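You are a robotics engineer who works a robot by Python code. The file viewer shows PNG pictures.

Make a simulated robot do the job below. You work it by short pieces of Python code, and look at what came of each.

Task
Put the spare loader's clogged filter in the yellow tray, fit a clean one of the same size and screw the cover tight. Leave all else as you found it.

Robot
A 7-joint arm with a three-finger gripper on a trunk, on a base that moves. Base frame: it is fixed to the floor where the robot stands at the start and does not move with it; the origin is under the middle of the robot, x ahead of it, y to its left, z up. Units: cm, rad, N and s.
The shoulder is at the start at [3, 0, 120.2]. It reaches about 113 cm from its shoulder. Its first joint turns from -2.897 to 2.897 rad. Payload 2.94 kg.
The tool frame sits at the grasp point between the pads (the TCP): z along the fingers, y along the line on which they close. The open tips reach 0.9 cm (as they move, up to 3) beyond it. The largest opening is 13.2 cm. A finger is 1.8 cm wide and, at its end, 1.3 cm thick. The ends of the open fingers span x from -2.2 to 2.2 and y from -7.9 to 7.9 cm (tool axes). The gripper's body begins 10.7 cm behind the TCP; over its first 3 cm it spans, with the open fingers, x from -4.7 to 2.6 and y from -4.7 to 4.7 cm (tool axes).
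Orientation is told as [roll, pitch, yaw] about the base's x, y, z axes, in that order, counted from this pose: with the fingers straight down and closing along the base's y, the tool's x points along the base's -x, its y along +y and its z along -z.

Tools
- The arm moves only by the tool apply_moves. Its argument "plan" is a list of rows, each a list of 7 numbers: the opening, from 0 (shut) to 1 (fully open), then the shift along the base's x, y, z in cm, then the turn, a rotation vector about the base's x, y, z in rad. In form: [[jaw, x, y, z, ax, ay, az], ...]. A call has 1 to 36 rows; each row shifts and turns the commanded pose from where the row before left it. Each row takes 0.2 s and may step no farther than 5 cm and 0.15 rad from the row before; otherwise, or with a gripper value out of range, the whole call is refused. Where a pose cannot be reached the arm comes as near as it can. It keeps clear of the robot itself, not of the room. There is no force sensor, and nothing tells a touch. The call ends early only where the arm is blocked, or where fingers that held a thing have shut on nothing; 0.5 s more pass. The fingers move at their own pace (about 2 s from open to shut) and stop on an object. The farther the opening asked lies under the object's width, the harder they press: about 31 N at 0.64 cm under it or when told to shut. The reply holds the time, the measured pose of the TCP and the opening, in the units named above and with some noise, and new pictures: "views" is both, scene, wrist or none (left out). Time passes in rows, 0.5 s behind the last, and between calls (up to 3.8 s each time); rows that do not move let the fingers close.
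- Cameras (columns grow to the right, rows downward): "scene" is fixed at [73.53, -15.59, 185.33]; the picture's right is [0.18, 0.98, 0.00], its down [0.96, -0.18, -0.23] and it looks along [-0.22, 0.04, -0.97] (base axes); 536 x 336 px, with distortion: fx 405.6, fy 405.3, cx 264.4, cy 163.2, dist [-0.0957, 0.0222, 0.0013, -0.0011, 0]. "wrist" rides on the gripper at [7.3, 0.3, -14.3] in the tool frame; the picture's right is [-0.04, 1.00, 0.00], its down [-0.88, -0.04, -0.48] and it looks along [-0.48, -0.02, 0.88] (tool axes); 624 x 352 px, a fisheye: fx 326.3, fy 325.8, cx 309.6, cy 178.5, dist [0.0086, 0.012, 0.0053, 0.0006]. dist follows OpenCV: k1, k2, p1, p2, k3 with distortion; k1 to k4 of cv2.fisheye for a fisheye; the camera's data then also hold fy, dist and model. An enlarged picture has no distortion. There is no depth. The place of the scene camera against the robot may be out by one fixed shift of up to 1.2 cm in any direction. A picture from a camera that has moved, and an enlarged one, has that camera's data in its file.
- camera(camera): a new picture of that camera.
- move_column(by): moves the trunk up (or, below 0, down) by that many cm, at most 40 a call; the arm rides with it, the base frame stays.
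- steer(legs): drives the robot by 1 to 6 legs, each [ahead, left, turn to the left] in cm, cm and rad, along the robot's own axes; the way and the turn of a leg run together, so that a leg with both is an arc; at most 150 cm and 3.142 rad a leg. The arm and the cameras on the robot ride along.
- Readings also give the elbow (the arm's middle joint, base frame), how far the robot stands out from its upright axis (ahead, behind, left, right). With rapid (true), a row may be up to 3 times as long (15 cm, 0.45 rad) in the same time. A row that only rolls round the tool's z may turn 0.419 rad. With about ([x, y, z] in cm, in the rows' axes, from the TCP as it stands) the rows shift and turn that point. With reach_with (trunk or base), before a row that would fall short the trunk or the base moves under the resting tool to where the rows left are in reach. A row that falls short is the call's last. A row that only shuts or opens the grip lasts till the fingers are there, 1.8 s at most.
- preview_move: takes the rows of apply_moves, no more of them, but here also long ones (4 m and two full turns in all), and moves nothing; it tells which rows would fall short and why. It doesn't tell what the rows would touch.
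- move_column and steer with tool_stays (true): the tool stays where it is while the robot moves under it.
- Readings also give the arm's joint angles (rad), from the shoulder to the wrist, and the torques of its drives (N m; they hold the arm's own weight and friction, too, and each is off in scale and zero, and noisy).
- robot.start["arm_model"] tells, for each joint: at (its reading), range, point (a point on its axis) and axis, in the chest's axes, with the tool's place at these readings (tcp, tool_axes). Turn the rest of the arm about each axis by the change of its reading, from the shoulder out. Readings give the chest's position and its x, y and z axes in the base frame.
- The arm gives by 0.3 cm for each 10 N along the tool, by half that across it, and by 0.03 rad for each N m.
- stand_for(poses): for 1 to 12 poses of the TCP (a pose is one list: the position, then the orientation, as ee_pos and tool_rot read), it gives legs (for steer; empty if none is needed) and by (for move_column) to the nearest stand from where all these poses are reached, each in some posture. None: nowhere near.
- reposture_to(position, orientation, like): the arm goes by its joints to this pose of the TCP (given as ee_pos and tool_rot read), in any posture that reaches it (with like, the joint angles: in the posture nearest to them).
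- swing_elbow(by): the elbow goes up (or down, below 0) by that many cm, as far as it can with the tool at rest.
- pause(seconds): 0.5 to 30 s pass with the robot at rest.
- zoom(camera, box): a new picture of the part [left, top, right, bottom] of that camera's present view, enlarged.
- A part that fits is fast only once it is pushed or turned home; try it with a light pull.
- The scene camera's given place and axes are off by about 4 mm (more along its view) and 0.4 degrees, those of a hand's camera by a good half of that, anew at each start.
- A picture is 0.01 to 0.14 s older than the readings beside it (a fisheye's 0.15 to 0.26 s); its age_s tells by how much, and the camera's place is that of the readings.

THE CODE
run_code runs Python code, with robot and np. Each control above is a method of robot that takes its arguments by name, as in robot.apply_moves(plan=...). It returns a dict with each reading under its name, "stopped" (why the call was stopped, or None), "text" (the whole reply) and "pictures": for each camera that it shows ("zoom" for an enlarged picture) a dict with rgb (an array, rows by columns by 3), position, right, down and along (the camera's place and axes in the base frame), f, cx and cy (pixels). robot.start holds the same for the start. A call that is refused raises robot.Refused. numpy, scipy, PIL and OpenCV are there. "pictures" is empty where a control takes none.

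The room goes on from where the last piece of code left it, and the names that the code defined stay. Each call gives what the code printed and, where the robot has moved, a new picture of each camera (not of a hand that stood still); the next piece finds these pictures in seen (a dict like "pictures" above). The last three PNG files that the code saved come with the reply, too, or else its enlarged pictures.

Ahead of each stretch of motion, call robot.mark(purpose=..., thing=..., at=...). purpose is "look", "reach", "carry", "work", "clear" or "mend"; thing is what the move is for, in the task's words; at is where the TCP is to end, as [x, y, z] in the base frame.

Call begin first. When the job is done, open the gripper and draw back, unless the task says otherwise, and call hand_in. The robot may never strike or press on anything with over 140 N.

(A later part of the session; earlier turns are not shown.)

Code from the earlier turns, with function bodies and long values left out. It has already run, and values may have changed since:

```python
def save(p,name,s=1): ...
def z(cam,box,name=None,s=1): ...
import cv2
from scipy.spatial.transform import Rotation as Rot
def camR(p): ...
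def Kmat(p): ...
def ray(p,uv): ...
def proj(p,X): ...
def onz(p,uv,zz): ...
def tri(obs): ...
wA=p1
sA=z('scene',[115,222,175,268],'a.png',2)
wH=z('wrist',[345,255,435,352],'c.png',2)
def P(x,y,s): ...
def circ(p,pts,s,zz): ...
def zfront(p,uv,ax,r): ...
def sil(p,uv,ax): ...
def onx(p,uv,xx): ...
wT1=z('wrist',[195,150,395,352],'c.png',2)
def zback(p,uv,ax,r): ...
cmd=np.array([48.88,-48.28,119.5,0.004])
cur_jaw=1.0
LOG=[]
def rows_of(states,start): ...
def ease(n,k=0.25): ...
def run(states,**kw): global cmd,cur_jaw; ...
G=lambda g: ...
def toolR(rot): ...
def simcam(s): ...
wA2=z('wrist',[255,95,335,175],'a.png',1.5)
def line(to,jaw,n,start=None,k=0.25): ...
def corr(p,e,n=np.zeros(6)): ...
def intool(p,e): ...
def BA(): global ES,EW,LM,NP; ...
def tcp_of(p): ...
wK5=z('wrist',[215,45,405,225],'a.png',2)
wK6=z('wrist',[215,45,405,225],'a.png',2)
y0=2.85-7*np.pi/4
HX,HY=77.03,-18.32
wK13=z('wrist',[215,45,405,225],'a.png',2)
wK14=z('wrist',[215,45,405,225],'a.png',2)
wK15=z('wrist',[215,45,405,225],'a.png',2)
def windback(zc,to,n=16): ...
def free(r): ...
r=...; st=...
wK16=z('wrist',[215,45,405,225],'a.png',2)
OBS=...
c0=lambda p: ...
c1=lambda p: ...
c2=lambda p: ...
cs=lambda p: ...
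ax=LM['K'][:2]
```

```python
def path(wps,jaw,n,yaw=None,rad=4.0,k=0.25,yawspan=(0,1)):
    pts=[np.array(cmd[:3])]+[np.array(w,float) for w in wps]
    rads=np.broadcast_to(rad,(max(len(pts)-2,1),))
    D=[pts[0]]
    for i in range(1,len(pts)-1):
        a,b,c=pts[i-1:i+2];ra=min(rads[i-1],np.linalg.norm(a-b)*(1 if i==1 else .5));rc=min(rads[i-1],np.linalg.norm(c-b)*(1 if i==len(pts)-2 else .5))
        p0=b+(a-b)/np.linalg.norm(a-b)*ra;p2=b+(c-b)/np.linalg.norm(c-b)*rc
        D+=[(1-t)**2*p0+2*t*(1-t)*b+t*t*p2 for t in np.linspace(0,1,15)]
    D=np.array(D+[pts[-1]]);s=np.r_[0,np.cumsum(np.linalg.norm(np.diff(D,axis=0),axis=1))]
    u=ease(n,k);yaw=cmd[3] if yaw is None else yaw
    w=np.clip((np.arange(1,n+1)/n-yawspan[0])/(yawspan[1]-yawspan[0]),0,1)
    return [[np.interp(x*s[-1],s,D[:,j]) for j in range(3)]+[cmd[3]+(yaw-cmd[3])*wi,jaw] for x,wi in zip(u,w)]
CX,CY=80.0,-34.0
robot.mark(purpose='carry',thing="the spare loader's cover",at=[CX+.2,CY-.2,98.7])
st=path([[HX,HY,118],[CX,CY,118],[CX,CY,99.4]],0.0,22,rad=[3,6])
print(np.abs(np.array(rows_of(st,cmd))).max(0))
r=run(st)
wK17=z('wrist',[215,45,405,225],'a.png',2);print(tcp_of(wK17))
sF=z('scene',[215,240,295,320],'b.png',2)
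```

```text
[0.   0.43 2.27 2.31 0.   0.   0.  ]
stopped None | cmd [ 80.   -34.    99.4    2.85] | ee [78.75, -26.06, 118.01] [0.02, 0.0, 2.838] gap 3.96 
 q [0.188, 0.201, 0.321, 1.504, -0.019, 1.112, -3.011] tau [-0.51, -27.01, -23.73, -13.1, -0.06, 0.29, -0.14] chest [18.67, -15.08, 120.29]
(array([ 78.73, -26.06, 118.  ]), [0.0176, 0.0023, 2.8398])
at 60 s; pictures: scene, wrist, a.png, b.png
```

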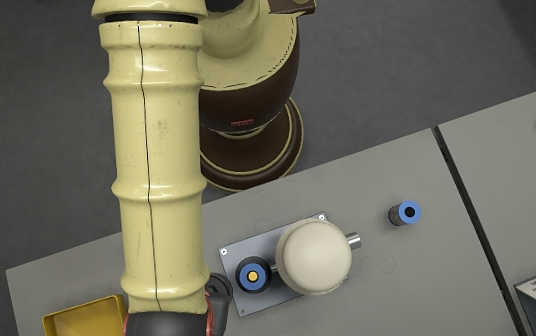

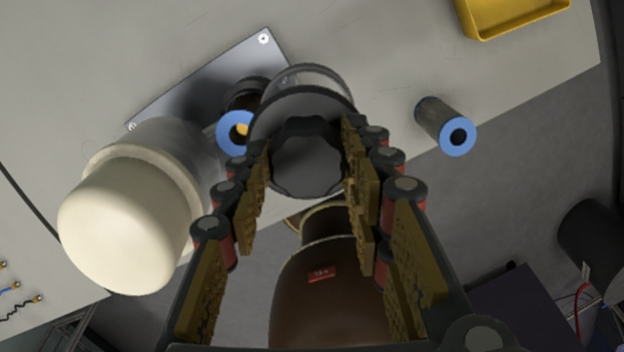

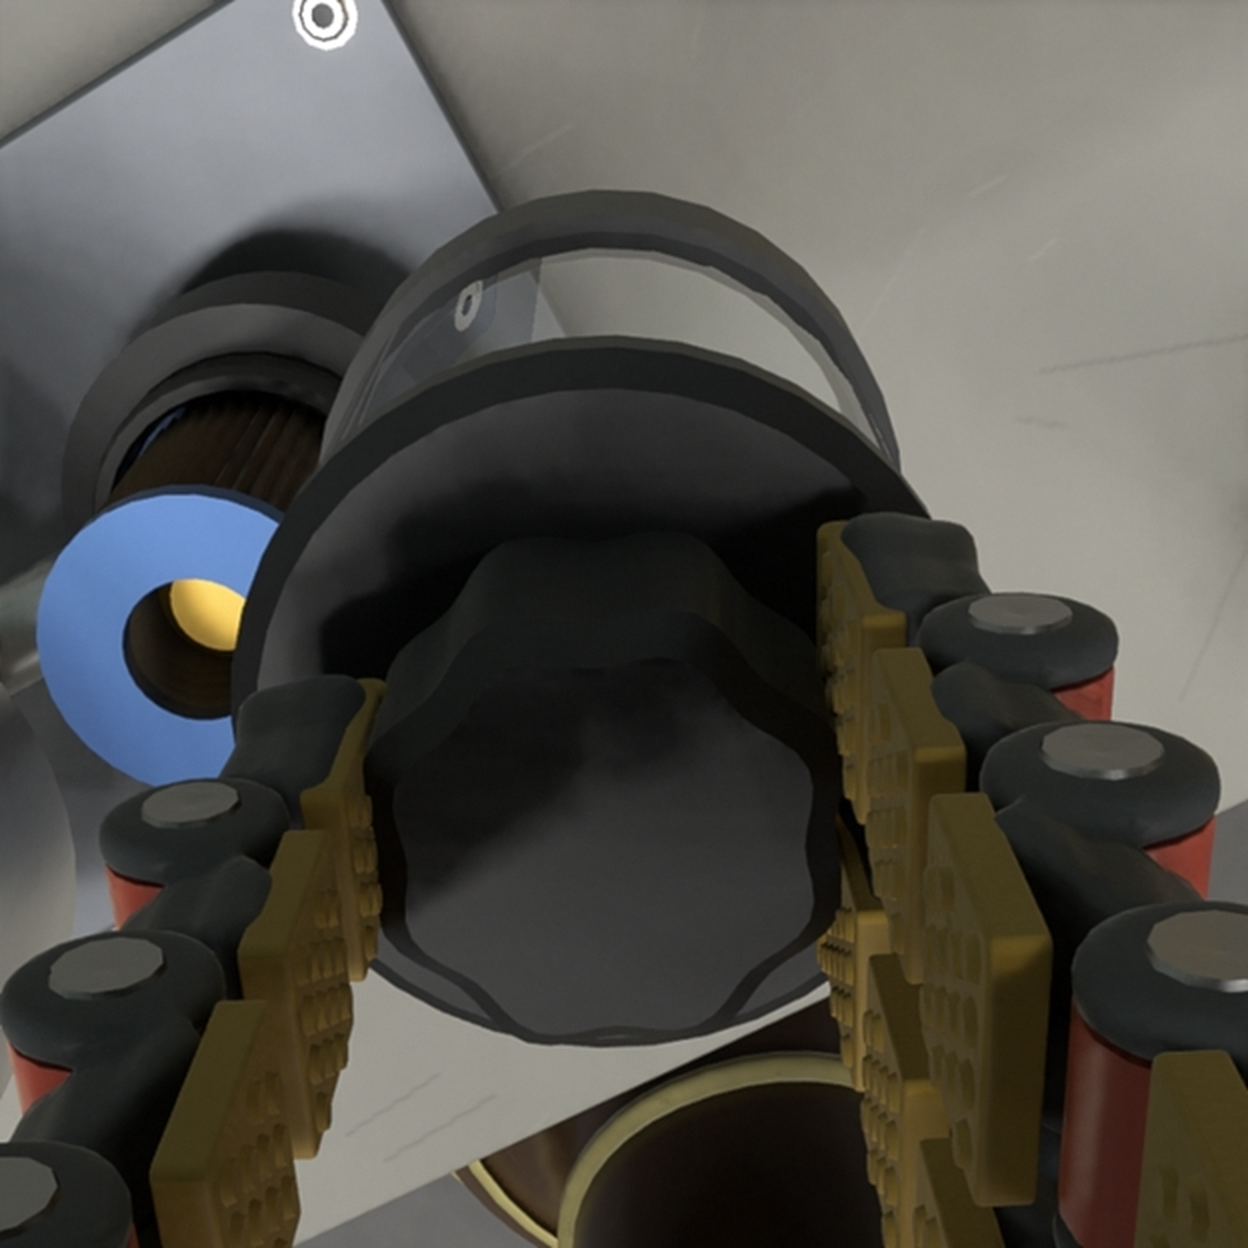

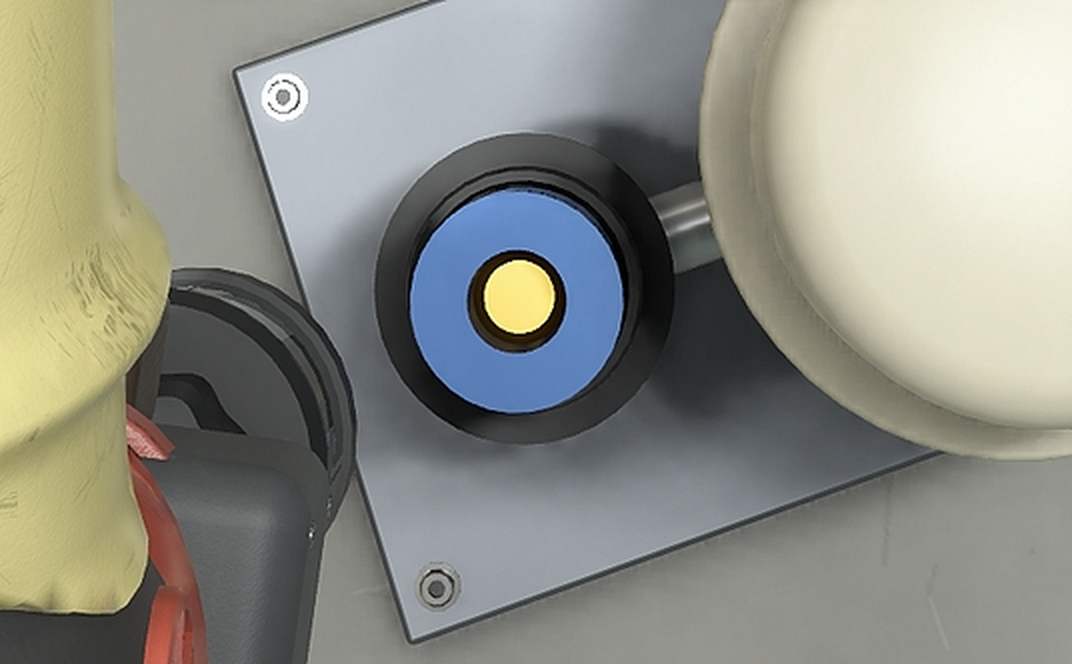

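```python
print(r['text']);print(r.keys())
print(np.array(st)[8:13])
print(circ(cs(sF),[(410,300),(518,189),(623,298),(516,413)],2,101.1), circ(cs(sF),[(483,297),(520,259),(555,296),(519,334)],2,98), circ(cs(sF),[(468,302),(518,250),(566,300),(516,352)],2,101.1))
```

```text
time_s: 60.1
ee_pos: [78.75, -26.06, 118.01]
tool_rot: [0.02, 0.0, 2.838]
finger_gap: 3.96
joint angles: [0.188, 0.201, 0.321, 1.504, -0.019, 1.112, -3.011]
joint torques: [-0.51, -27.01, -23.73, -13.1, -0.06, 0.29, -0.14]
elbow: [40.18, -18.57, 159.6]
out of reach, approached as far as the arm can: row 10 (row 10: joint 7 at its end (1 is at the shoulder); short by 1.3 cm and 0.017 rad)
joints allow a turn about the tool's z of: [5.934, 0.0]
trunk travel left (down, up): [-26.6, 27.4]
robot x, y, heading: [18.11, -15.13, 0.013]
stands out: [70.0, 30.0, 27.3, 27.3]
chest position: [18.67, -15.08, 120.29]
chest axes: [[1.0, 0.0064, -0.0044], [-0.0064, 1.0, -0.0003], [0.0044, 0.0003, 1.0]]
dict_keys(['stopped', 'text', 'time_s', 'ee_pos', 'tool_rot', 'finger_gap', 'joint angles', 'joint torques', 'elbow', 'out of reach, approached as far as the arm can', "joints allow a turn about the tool's z of", 'trunk travel left (down, up)', 'robot x, y, heading', 'stands out', 'chest position', 'chest axes', 'pictures'])
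[[ 78.29 -24.98 118.     2.85   0.  ]
 [ 78.72 -27.25 118.     2.85   0.  ]
 [ 79.15 -29.52 117.9    2.85   0.  ]
 [ 79.56 -31.67 117.17   2.85   0.  ]
 [ 79.86 -33.24 115.53   2.85   0.  ]]
(array([ 77.23, -18.59]), np.float64(5.34)) (array([ 77.27, -18.62]), np.float64(1.86)) (array([ 77.25, -18.58]), np.float64(2.45))
at 60 s; pictures: none, as the robot has not moved
```

```python
def run(states,**kw):
    global cmd,cur_jaw
    rows=rows_of(states,cmd)
    pv=robot.preview_move(plan=rows)['text']
    if 'every row is in reach' not in pv: raise RuntimeError(pv)
    r=robot.apply_moves(plan=rows,**kw)
    cmd=np.array(states[-1][:4],float);cur_jaw=states[-1][4]
    LOG.append((cmd.copy(),r))
    print('stopped',r['stopped'],'| cmd',cmd,'| ee',r['ee_pos'],r['tool_rot'],'gap',r['finger_gap'],'\n q',r['joint angles'],'tau',r['joint torques'],'chest',r['chest position'])
    ex=[k for k in r if k not in robot.start]
    if r['stopped'] or ex: print({k:r[k] for k in ex})
    return r
cmd=np.array(st[9][:4])
st=path([[CX,CY,118],[CX,CY,100.2]],0.0,12,yaw=2.3,rad=6,yawspan=(0,.8))
r=run(st)
wK18=z('wrist',[215,45,405,225],'a.png',1);print(tcp_of(wK18))
```

```text
stopped None | cmd [ 80.  -34.  100.2   2.3] | ee [80.17, -32.82, 100.14] [0.014, -0.004, 2.291] gap 3.96 
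 q [0.295, 0.398, 0.454, 1.473, -0.014, 0.822, -2.571] tau [-0.55, -31.65, -24.29, -10.42, 0.09, 0.3, -0.2] chest [18.66, -15.32, 120.27]
{"joints allow a turn about the tool's z of": [5.411, -0.349]}
(array([ 80.09, -32.93, 100.18]), [0.0138, -0.0016, 2.2907])
at 64 s; pictures: scene, wrist, a.png
```

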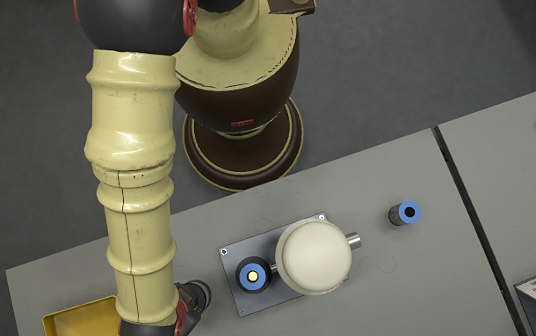

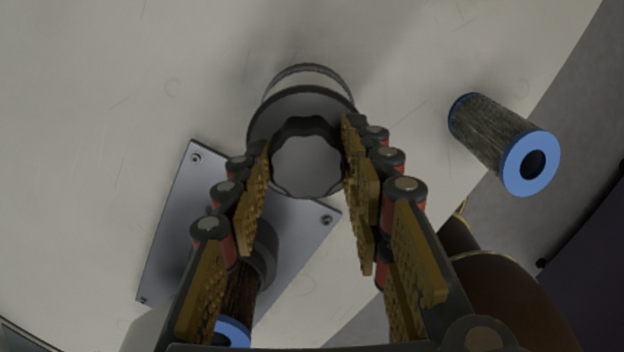

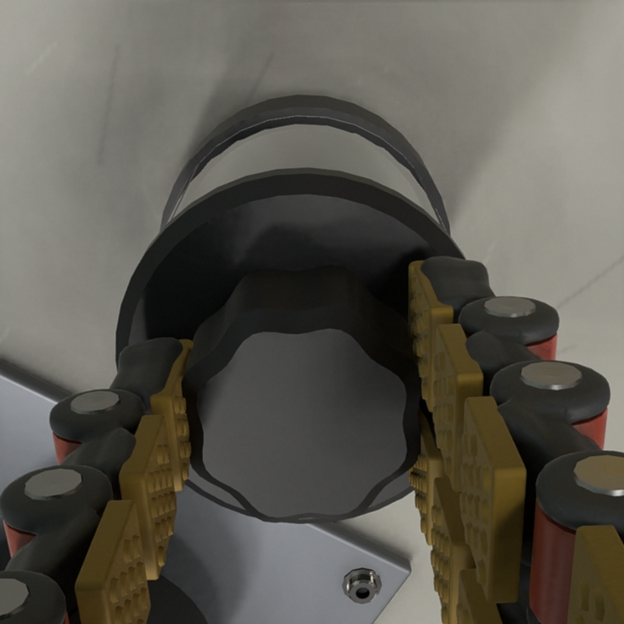

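```python
def run(states,tilt=None,**kw):
    global cmd,cur_jaw
    rows=rows_of(states,cmd)
    if tilt is not None:
        v=Rot.from_euler('z',cmd[3]).apply([tilt[0],tilt[1],0]);rows[0][4]=float(v[0]);rows[0][5]=float(v[1])
    pv=robot.preview_move(plan=rows)['text']
    if 'every row is in reach' not in pv: raise RuntimeError(pv)
    r=robot.apply_moves(plan=rows,**kw)
    cmd=np.array(states[-1][:4],float);cur_jaw=states[-1][4]
    LOG.append((cmd.copy(),r))
    print('stopped',r['stopped'],'| cmd',cmd,'| ee',r['ee_pos'],r['tool_rot'],'gap',r['finger_gap'],'\n q',r['joint angles'],'tau',r['joint torques'],'chest',r['chest position'])
    ex=[k for k in r if k not in robot.start]
    if r['stopped'] or ex: print({k:r[k] for k in ex})
    return r
cmd=np.array([79.93,-32.68,100.17,2.29]);CX,CY=cmd[:2]
r=run([[CX,CY,zz,2.29,0.0] for zz in (99.7,99.2,98.85,98.6)],tilt=(-0.015,0.002))
wK19=z('wrist',[215,45,405,225],'a.png',2);print(tcp_of(wK19))
```

```text
stopped None | cmd [ 79.93 -32.68  98.6    2.29] | ee [80.08, -32.79, 98.76] [-0.001, 0.002, 2.291] gap 3.96 
 q [0.3, 0.405, 0.468, 1.478, 0.003, 0.784, -2.587] tau [-0.39, -30.14, -22.82, -9.53, -0.17, -0.03, -0.22] chest [18.62, -15.3, 120.28]
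{"joints allow a turn about the tool's z of": [5.585, -0.349]}
(array([ 79.97, -32.86,  98.92]), [-0.0015, 0.0003, 2.2922])
at 65 s; pictures: scene, wrist, a.png
```

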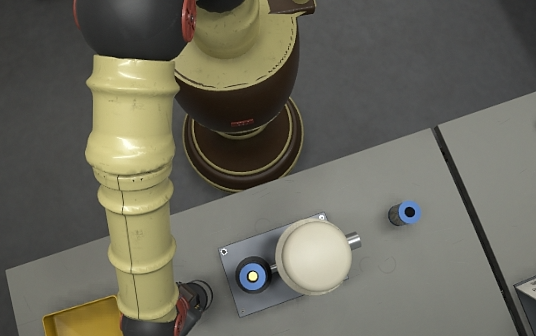

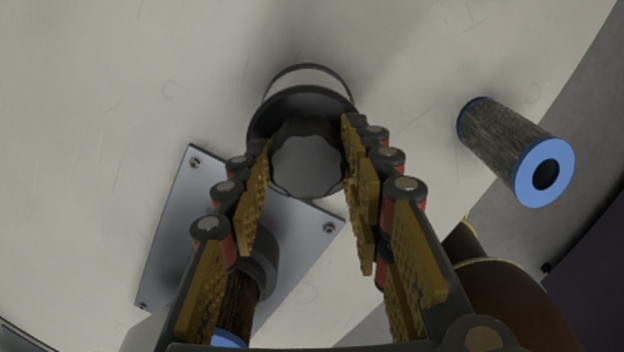

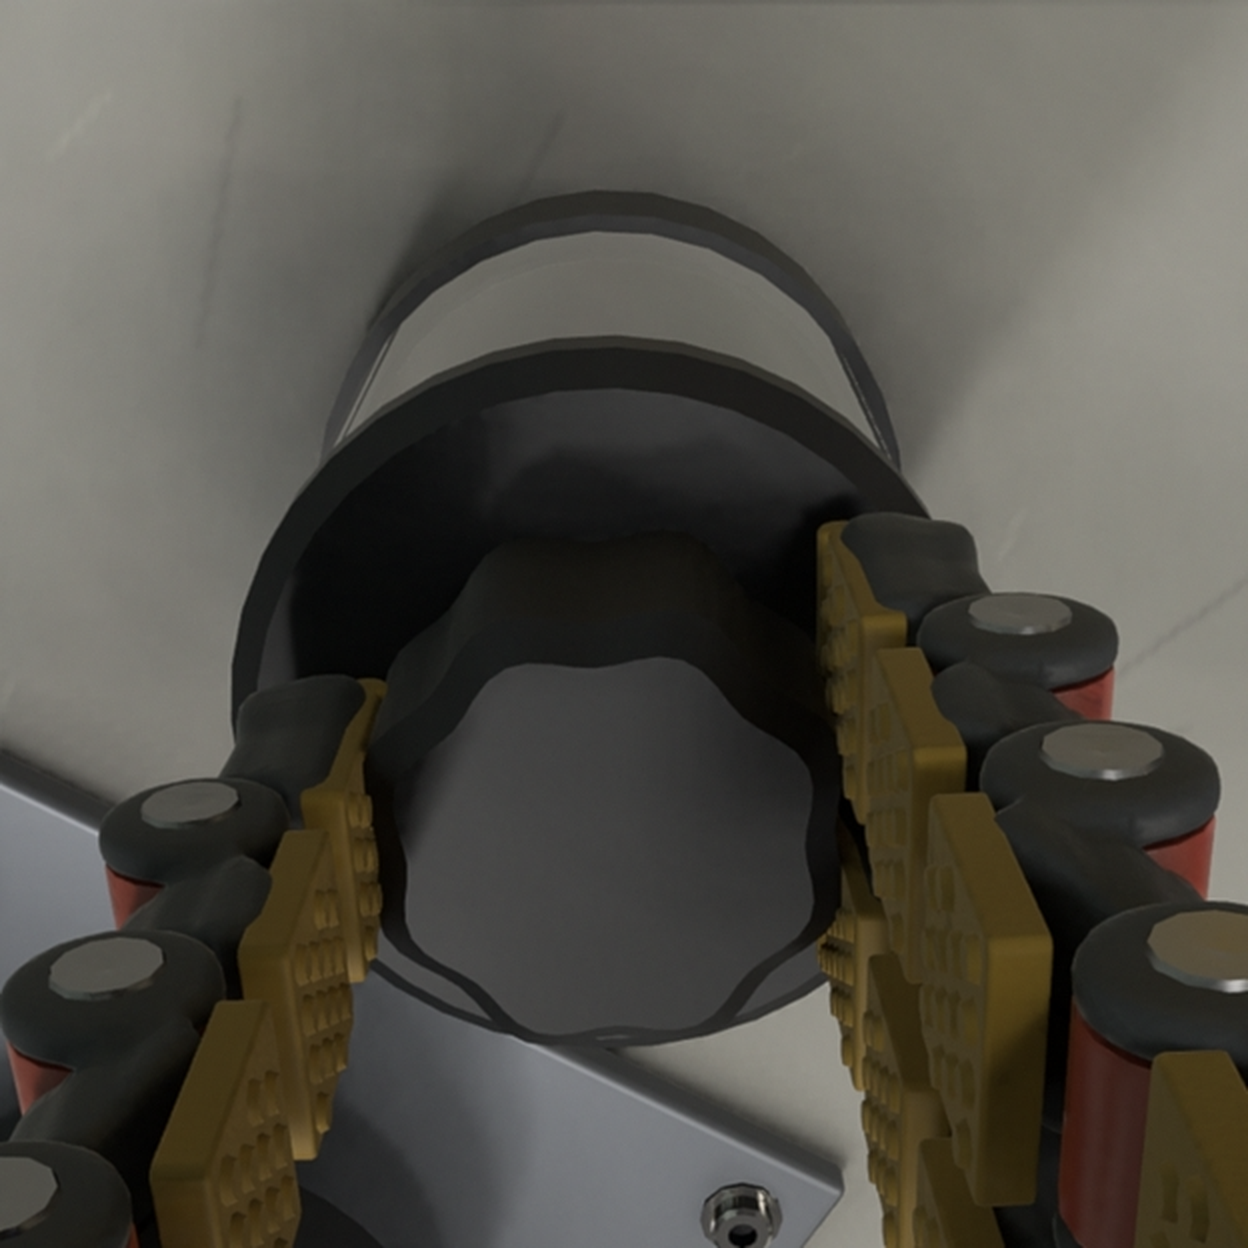

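```python
robot.mark(purpose='clear',thing="the spare loader's cover",at=[80.1,-32.8,103])
r=run([[CX,CY,98.7,2.29,G(7.0)]]*4)
robot.mark(purpose='reach',thing="the clogged filter",at=[77.2,-18.55,101.1])
st=path([[CX,CY,107.5],[HX,HY,107.5],[HX,HY,105.5]],G(7.0),12,yaw=1.72,rad=[5,2],yawspan=(.25,.9))
print(np.abs(np.array(rows_of(st,cmd))).max(0))
r=run(st)
wF1=z('wrist',[215,45,405,225],'a.png',2);print(tcp_of(wF1))
```

```text
stopped None | cmd [ 79.93 -32.68  98.7    2.29] | ee [80.07, -32.92, 98.64] [0.001, 0.0, 2.291] gap 7.01 
 q [0.3, 0.407, 0.468, 1.478, 0.002, 0.784, -2.585] tau [-0.28, -31.26, -23.93, -9.96, 0.01, 0.19, -0.27] chest [18.64, -15.32, 120.27]
{"joints allow a turn about the tool's z of": [5.585, -0.349]}
[0.53 0.46 2.26 2.26 0.   0.   0.07]
stopped None | cmd [ 77.03 -18.32 105.5    1.72] | ee [76.91, -18.45, 105.48] [-0.001, 0.006, 1.718] gap 7.01 
 q [0.065, 0.206, 0.466, 1.628, -0.005, 0.833, -1.772] tau [0.0, -26.56, -22.59, -10.22, 0.17, 0.32, -0.26] chest [18.68, -15.0, 120.27]
{"joints allow a turn about the tool's z of": [4.712, -1.222]}
(array([ 76.92, -18.45, 105.62]), [-0.0035, 0.0061, 1.717])
at 69 s; pictures: scene, wrist, a.png
```

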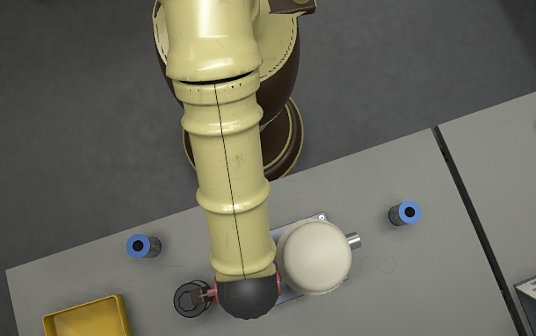

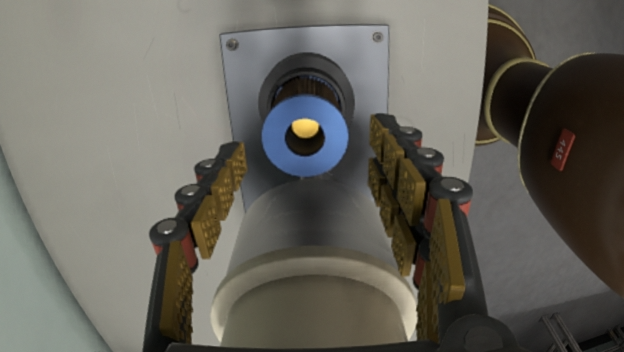

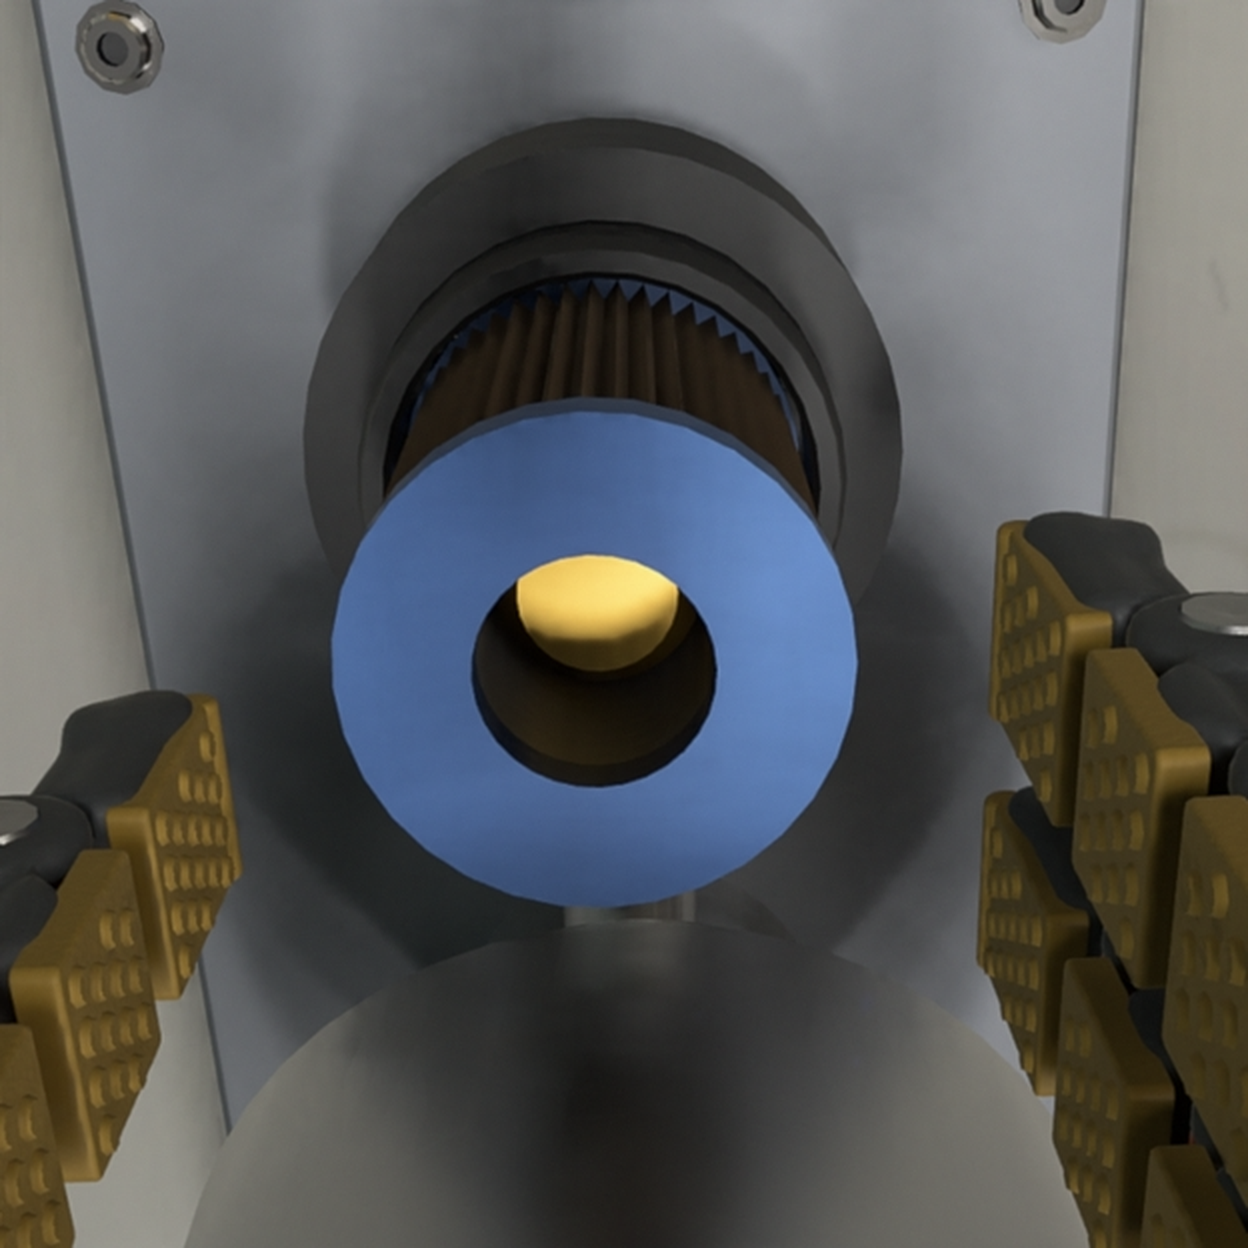

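```python
def bluetop(p,thr=None):
    im=cv2.resize(np.asarray(p['rgb']).astype('uint8'),None,fx=2,fy=2,interpolation=cv2.INTER_CUBIC).astype(float)
    b=cv2.GaussianBlur(im[...,2]-im[...,0],(0,0),1.2)
    if thr is None: thr=0.66*np.median(b[b>45])
    m=(b>thr).astype('uint8');m=cv2.morphologyEx(m,cv2.MORPH_OPEN,np.ones((7,7),'uint8'))
    cs_,h=cv2.findContours(m,cv2.RETR_CCOMP,cv2.CHAIN_APPROX_NONE)
    i=int(np.argmax([cv2.contourArea(c) for c in cs_]));kids=[c for c,hh in zip(cs_,h[0]) if hh[3]==i]
    return cs_[i][::6,0],(max(kids,key=cv2.contourArea)[::4,0] if kids else None)
def topfit(p,dia=5.33):
    o,i=bluetop(p);q=intool(p,EW)
    zs=np.array([0.,10]);X=[onz(q,[P(*a,2) for a in o],d)[:,:2] for d in zs];ds=[]
    for x in X:
        c=np.linalg.lstsq(np.c_[2*x,np.ones(len(x))],(x**2).sum(1),rcond=None)[0];ds.append(2*np.sqrt(c[2]+c[0]**2+c[1]**2))
    d=(dia-ds[0])/(ds[1]-ds[0])*10
    return np.r_[circ(q,o,2,d)[0],d],(circ(q,i,2,d) if i is not None else None)
print(topfit(wF1))
q=intool(wF1,EW)
body=[(303,450),(325,345),(400,220),(605,146),(790,225),(875,330),(902,450),(880,560),(325,560)]
for d in (12.2,12.5,12.8): print(d,circ(q,body,2,d))
print('bottom cap top',[circ(q,[(425,385),(480,320),(600,279),(720,315),(790,400)],2,d) for d in (11,11.5,12,12.5)])
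sC=z('scene',[160,270,225,330],'a.png',2)
```

```text
(array([ 0.18, -0.15,  4.74]), (array([ 0.18, -0.16]), np.float64(2.55)))
12.2 (array([ 0.26, -0.13]), np.float64(8.08))
12.5 (array([ 0.17, -0.14]), np.float64(8.17))
12.8 (array([ 0.09, -0.14]), np.float64(8.26))
bottom cap top [(array([ 0.32, -0.08]), np.float64(5.25)), (array([ 0.18, -0.09]), np.float64(5.35)), (array([ 0.04, -0.1 ]), np.float64(5.46)), (array([-0.11, -0.12]), np.float64(5.56))]
at 69 s; pictures: a.png
```

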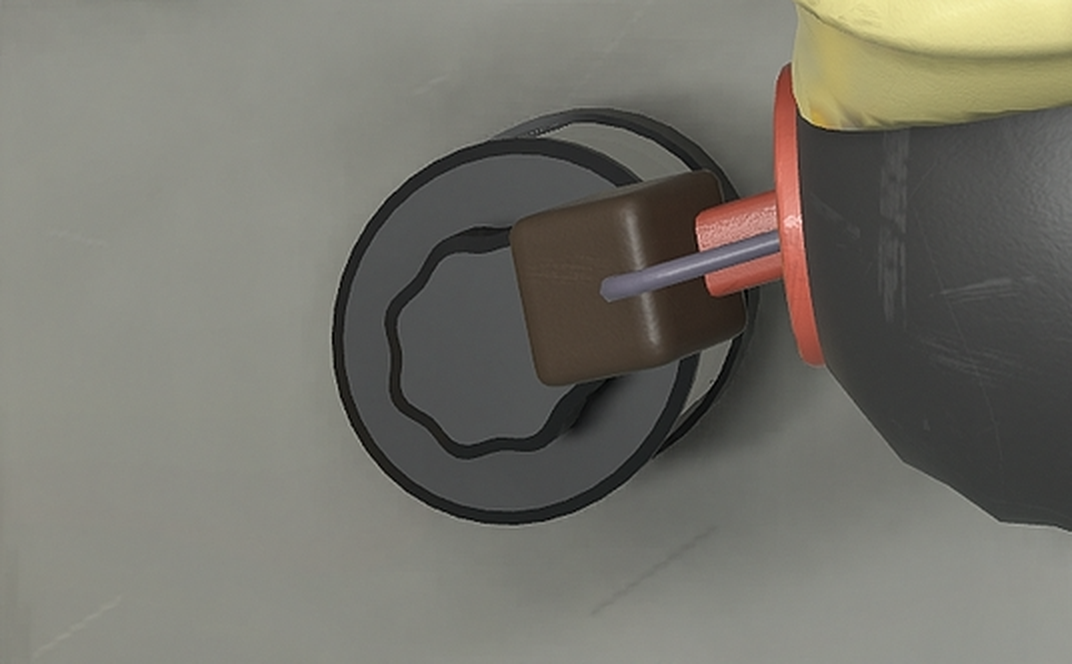

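```python
HX,HY=77.21,-18.47
st=line([HX,HY,101.1,1.72],G(6.6),4)
st+=[st[-1][:4]+[0.0]]
r=run(st,tilt=(0.002,-0.004))
wF2=z('wrist',[215,45,405,225],'a.png',2);print(tcp_of(wF2));print(topfit(wF2))
```

```text
stopped None | cmd [ 77.21 -18.47 101.1    1.72] | ee [77.36, -18.63, 101.19] [0.004, 0.0, 1.715] gap 5.2 
 q [0.07, 0.262, 0.501, 1.614, 0.0, 0.763, -1.778] tau [-0.48, -26.91, -23.27, -10.14, -0.04, 0.34, -0.18] chest [18.69, -15.01, 120.27]
{"joints allow a turn about the tool's z of": [4.712, -1.222]}
(array([ 77.24, -18.64, 101.3 ]), [0.0038, 0.0008, 1.7183])
(array([-0.15,  0.03,  0.25]), (array([-0.15,  0.02]), np.float64(2.54)))
at 72 s; pictures: scene, wrist, a.png
```

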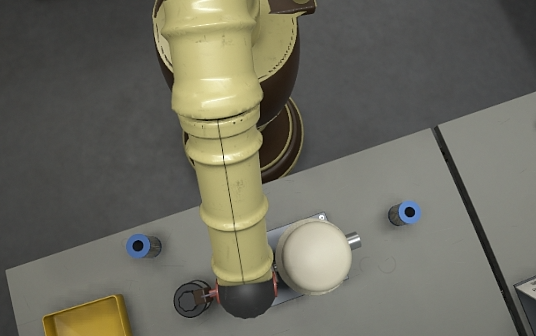

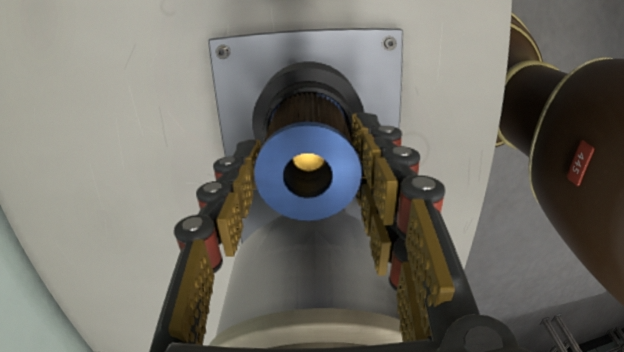

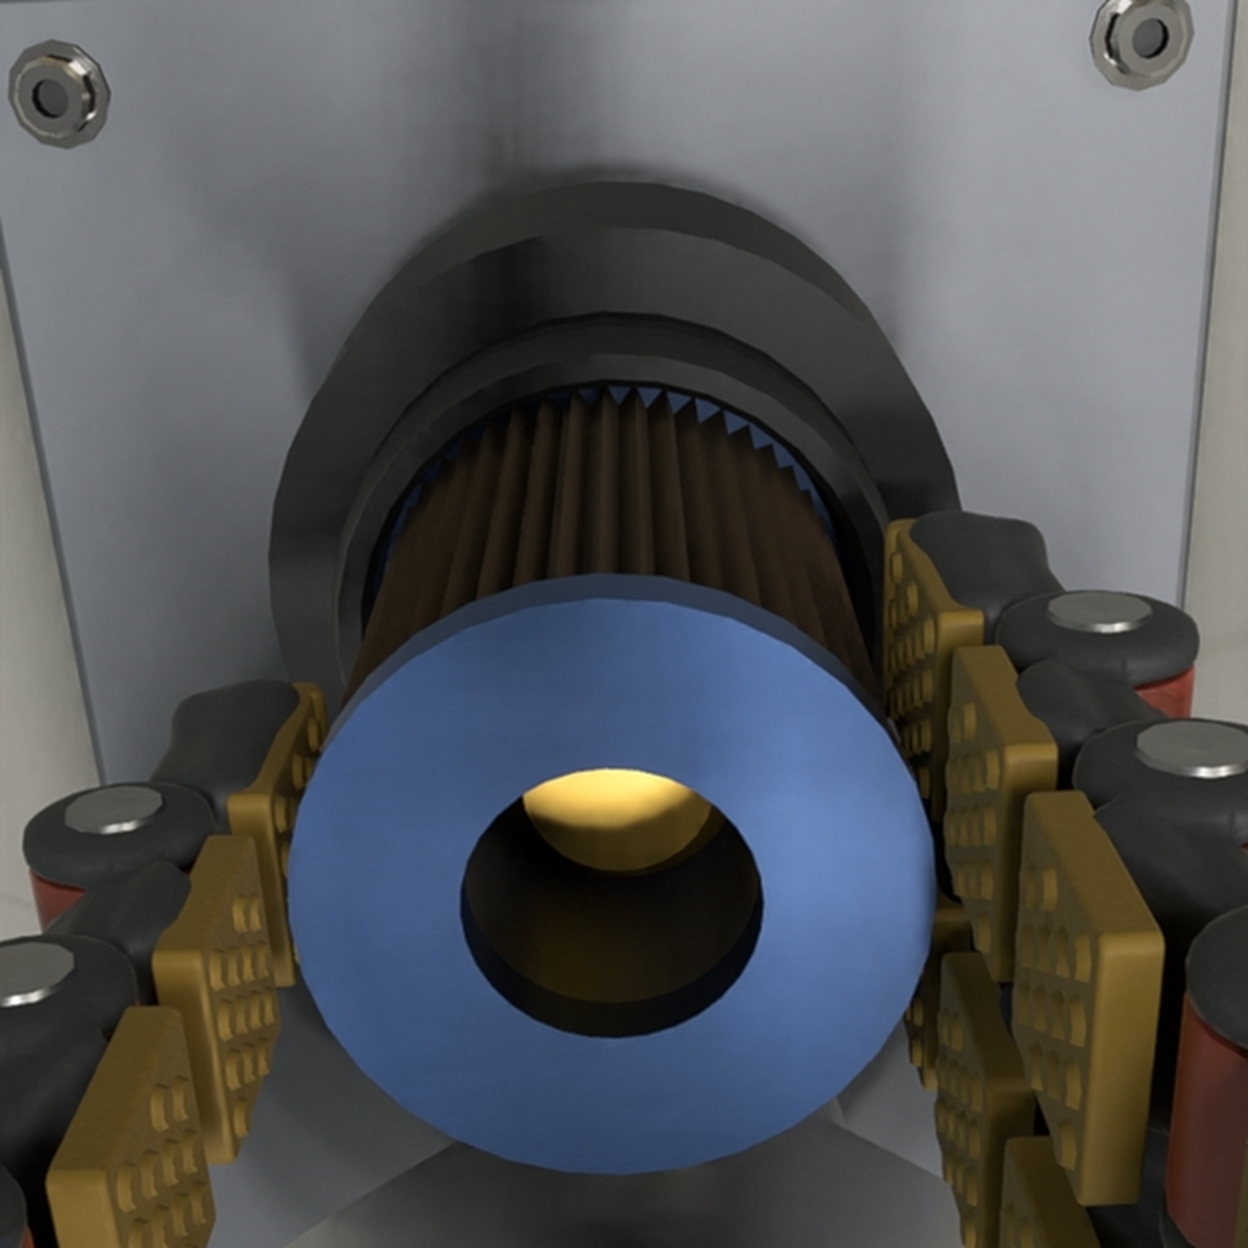

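```python
robot.mark(purpose='work',thing="the clogged filter",at=[77.3,-18.6,103])
r=run([[HX,HY,zz,1.72,0.0] for zz in (101.4,101.8,102.2,102.6)])
wF3=z('wrist',[215,45,405,225],'a.png',1);print(tcp_of(wF3));print(topfit(wF3))
```

```text
stopped None | cmd [ 77.21 -18.47 102.6    1.72] | ee [77.42, -18.59, 102.72] [0.006, 0.002, 1.715] gap 5.2 
 q [0.068, 0.248, 0.487, 1.614, -0.002, 0.792, -1.777] tau [-0.55, -26.88, -23.09, -10.53, 0.23, 0.26, -0.27] chest [18.67, -15.02, 120.28]
{"joints allow a turn about the tool's z of": [4.712, -1.222]}
(array([ 77.27, -18.63, 102.72]), [0.0048, 0.0019, 1.7188])
(array([-0.16,  0.03,  0.26]), (array([-0.17,  0.02]), np.float64(2.53)))
at 73 s; pictures: scene, wrist, a.png
```

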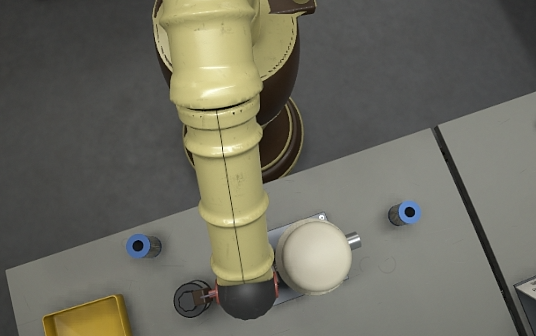

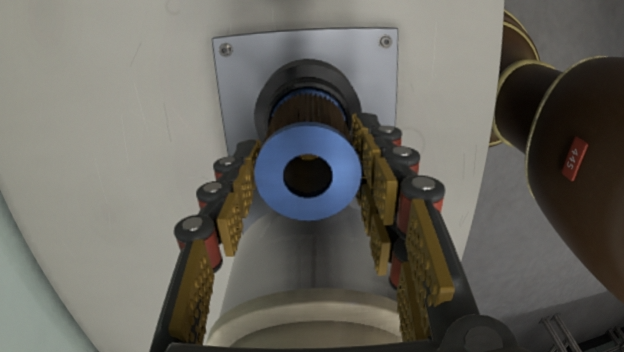

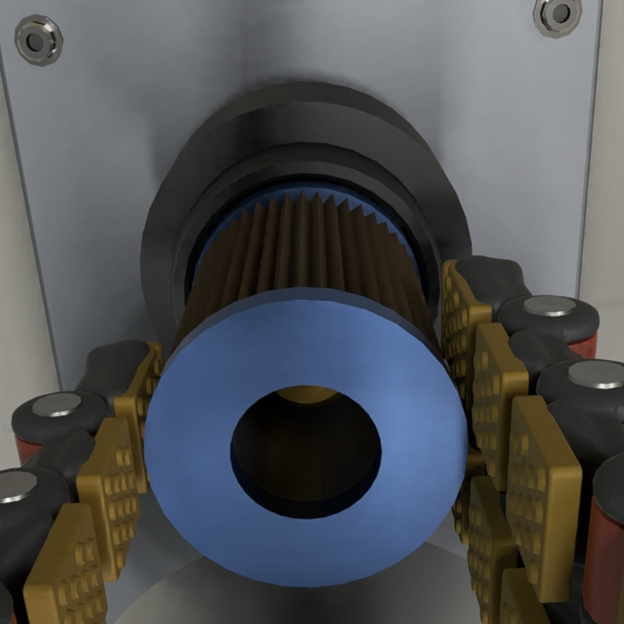

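```python
TX,TY=84.5,-56.8
robot.mark(purpose='carry',thing="the clogged filter",at=[TX,TY,94.5])
st=path([[HX,HY,111.5],[TX,TY,110],[TX,TY,95.4]],0.0,22,rad=[3.5,8])
print(np.abs(np.array(rows_of(st,cmd))).max(0))
r=run(st)
wF4=z('wrist',[215,45,405,225],'a.png',2);print(tcp_of(wF4));print(topfit(wF4))
sE=z('scene',[225,250,285,300],'b.png',2)
```

```text
[0.   0.6  3.17 3.09 0.   0.   0.  ]
stopped None | cmd [ 84.5  -56.8   95.4    1.72] | ee [84.69, -57.01, 95.54] [0.004, 0.0, 1.715] gap 5.2 
 q [0.59, 0.813, 0.316, 1.009, 0.0, 1.0, -2.3] tau [-0.13, -39.76, -27.05, -12.29, 0.12, 0.39, -0.31] chest [18.83, -15.49, 120.24]
{"joints allow a turn about the tool's z of": [5.236, -0.698]}
(array([ 84.45, -56.89,  95.67]), [0.0038, -0.0005, 1.7174])
(array([-0.21,  0.02,  0.33]), (array([-0.2 ,  0.02]), np.float64(2.54)))
at 79 s; pictures: scene, wrist, a.png, b.png
```

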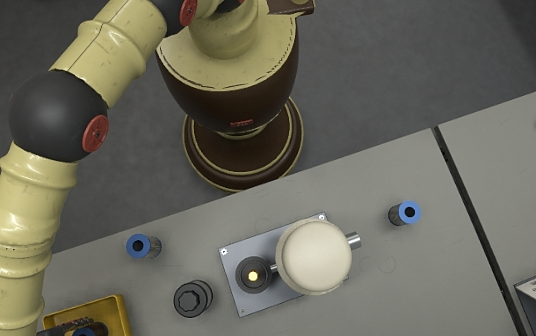

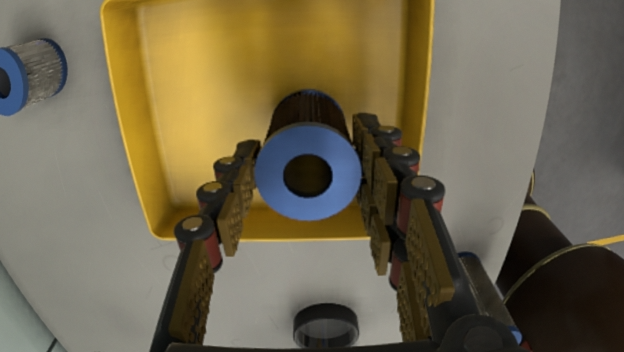

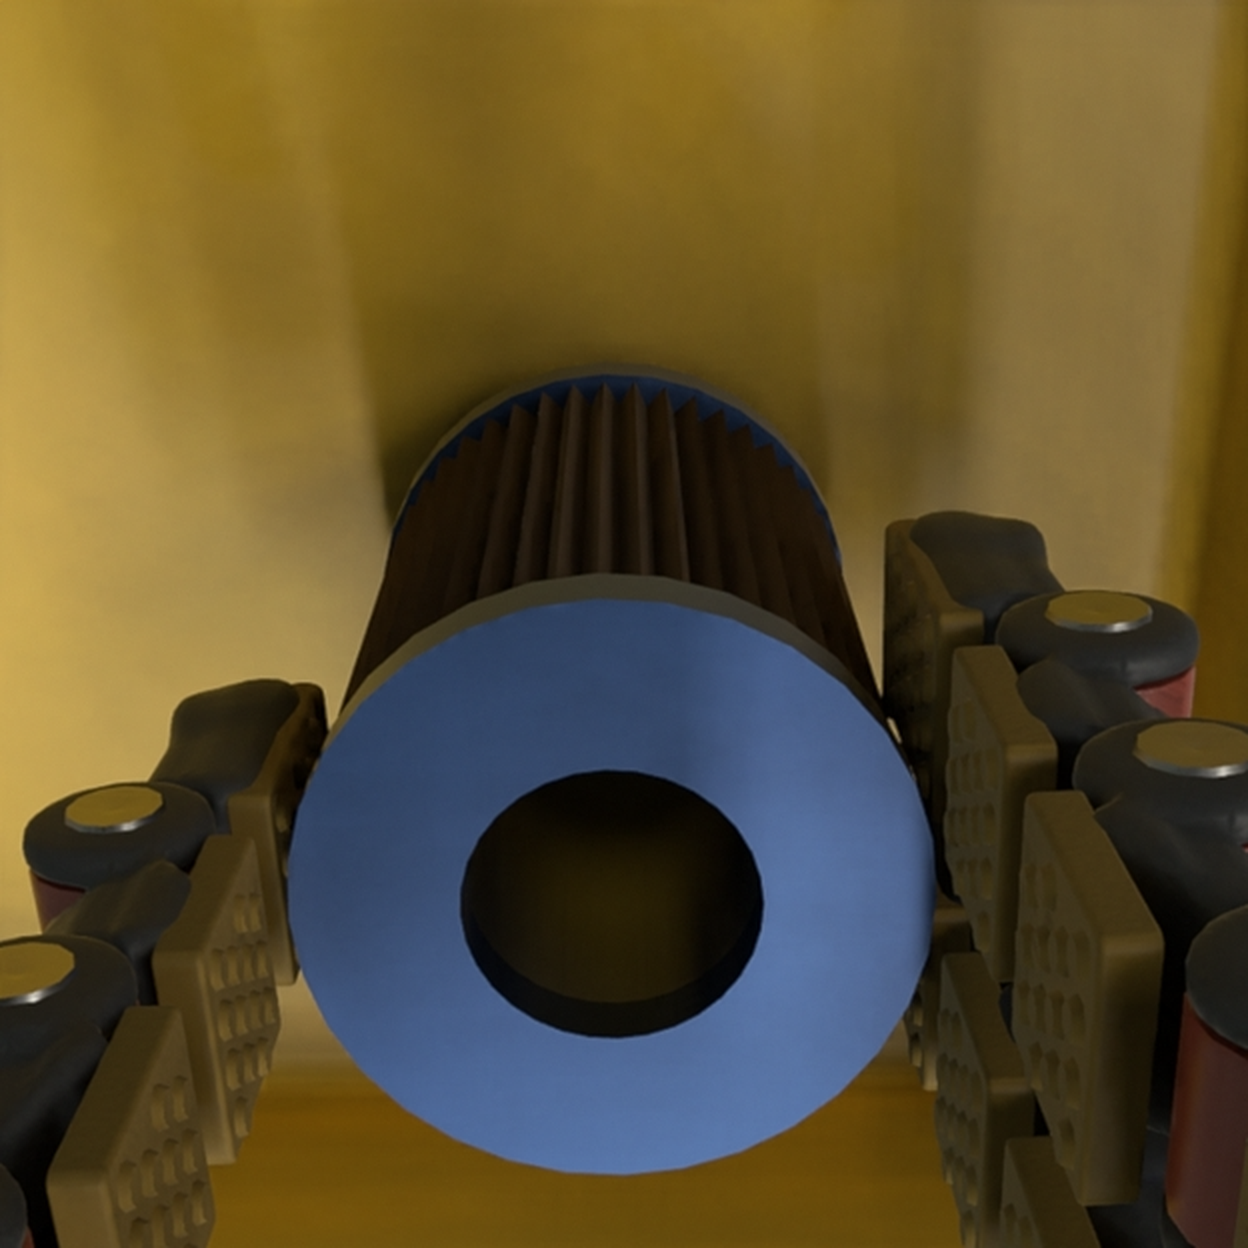

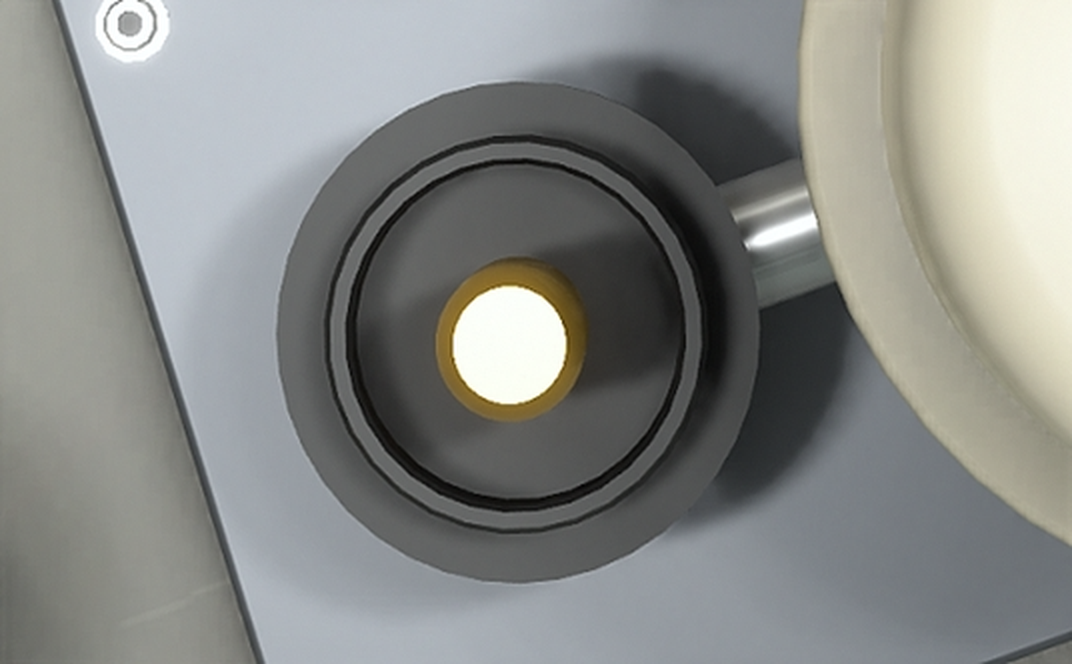

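```python
q=intool(wF4,EW)
print([ (d,circ(q,[(405,500),(450,432),(530,383),(615,365),(710,388),(780,440),(825,500)],2,d)) for d in (7.8,8.2,8.6)])
r=run([[TX,TY,zz,1.72,0.0] for zz in (94.9,94.5,94.25)])
print(tcp_of(z('wrist',[215,45,405,225],'a.png',1)))
```

```text
[(7.8, (array([-0.06,  0.03]), np.float64(5.29))), (8.2, (array([-0.2 ,  0.02]), np.float64(5.38))), (8.6, (array([-0.34,  0.02]), np.float64(5.48)))]
stopped None | cmd [ 84.5  -56.8   94.25   1.72] | ee [84.71, -56.95, 94.53] [0.001, -0.001, 1.717] gap 5.2 
 q [0.592, 0.826, 0.319, 1.005, 0.0, 0.988, -2.302] tau [0.08, -37.96, -24.82, -10.29, 0.13, 0.41, -0.3] chest [18.82, -15.48, 120.25]
{"joints allow a turn about the tool's z of": [5.236, -0.698]}
(array([ 84.45, -56.97,  94.6 ]), [0.003, -0.0004, 1.719])
at 79 s; pictures: scene, wrist, a.png
```

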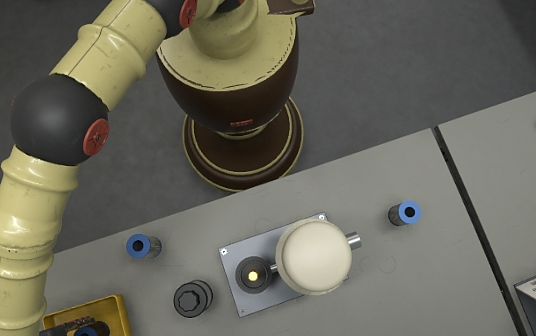

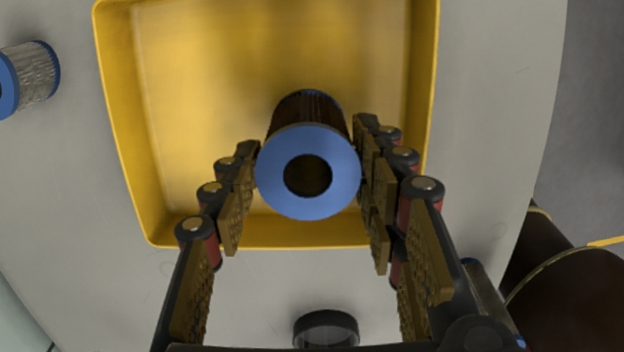

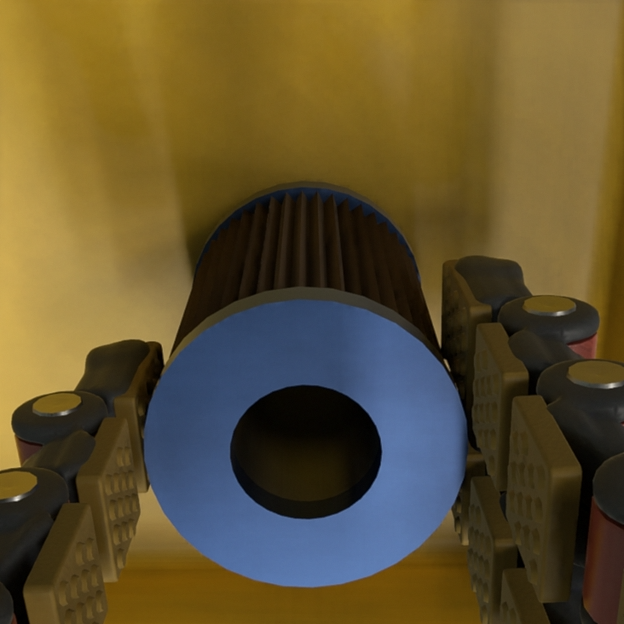

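```python
robot.mark(purpose='clear',thing="the clogged filter",at=[TX,TY,100])
r=run([[TX,TY,94.4,1.72,G(7.2)]]*3)
BX,BY=70.05,19.0
robot.mark(purpose='reach',thing="the clean filter of the same size",at=[70.1,19.0,94.2])
st=path([[TX,TY,105],[78.5,-24,121],[BX+1,BY-4,121],[BX,BY,108],[BX,BY,98.7]],G(7.2),29,rad=[5,10,8,5],k=0.2)
print(np.abs(np.array(rows_of(st,cmd))).max(0),np.linalg.norm(np.array(rows_of(st,cmd))[:,1:4],axis=1).max())
r=run(st)
wB4=z('wrist',[215,45,405,225],'a.png',2);print(tcp_of(wB4));print(topfit(wB4))
```

```text
stopped None | cmd [ 84.5  -56.8   94.4    1.72] | ee [84.53, -57.07, 94.47] [0.001, -0.002, 1.717] gap 7.15 
 q [0.59, 0.826, 0.319, 1.005, 0.002, 0.986, -2.302] tau [-0.51, -40.06, -26.55, -11.52, 0.01, 0.26, -0.2] chest [18.83, -15.5, 120.24]
{"joints allow a turn about the tool's z of": [5.236, -0.698]}
[0.55 0.81 4.23 4.11 0.   0.   0.  ] 4.31052141084736
stopped None | cmd [70.05 19.   98.7   1.72] | ee [70.13, 19.03, 98.81] [0.001, 0.0, 1.717] gap 7.15 
 q [-0.6, 0.346, 0.518, 1.506, 0.002, 0.768, -1.11] tau [0.05, -28.82, -22.72, -9.8, -0.02, 0.3, -0.22] chest [18.6, -14.82, 120.26]
{"joints allow a turn about the tool's z of": [4.014, -1.745]}
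(array([69.94, 18.98, 98.86]), [0.0022, 0.0001, 1.7176])
(array([-0.12,  0.11,  5.02]), (array([-0.13,  0.11]), np.float64(2.53)))
at 88 s; pictures: scene, wrist, a.png
```

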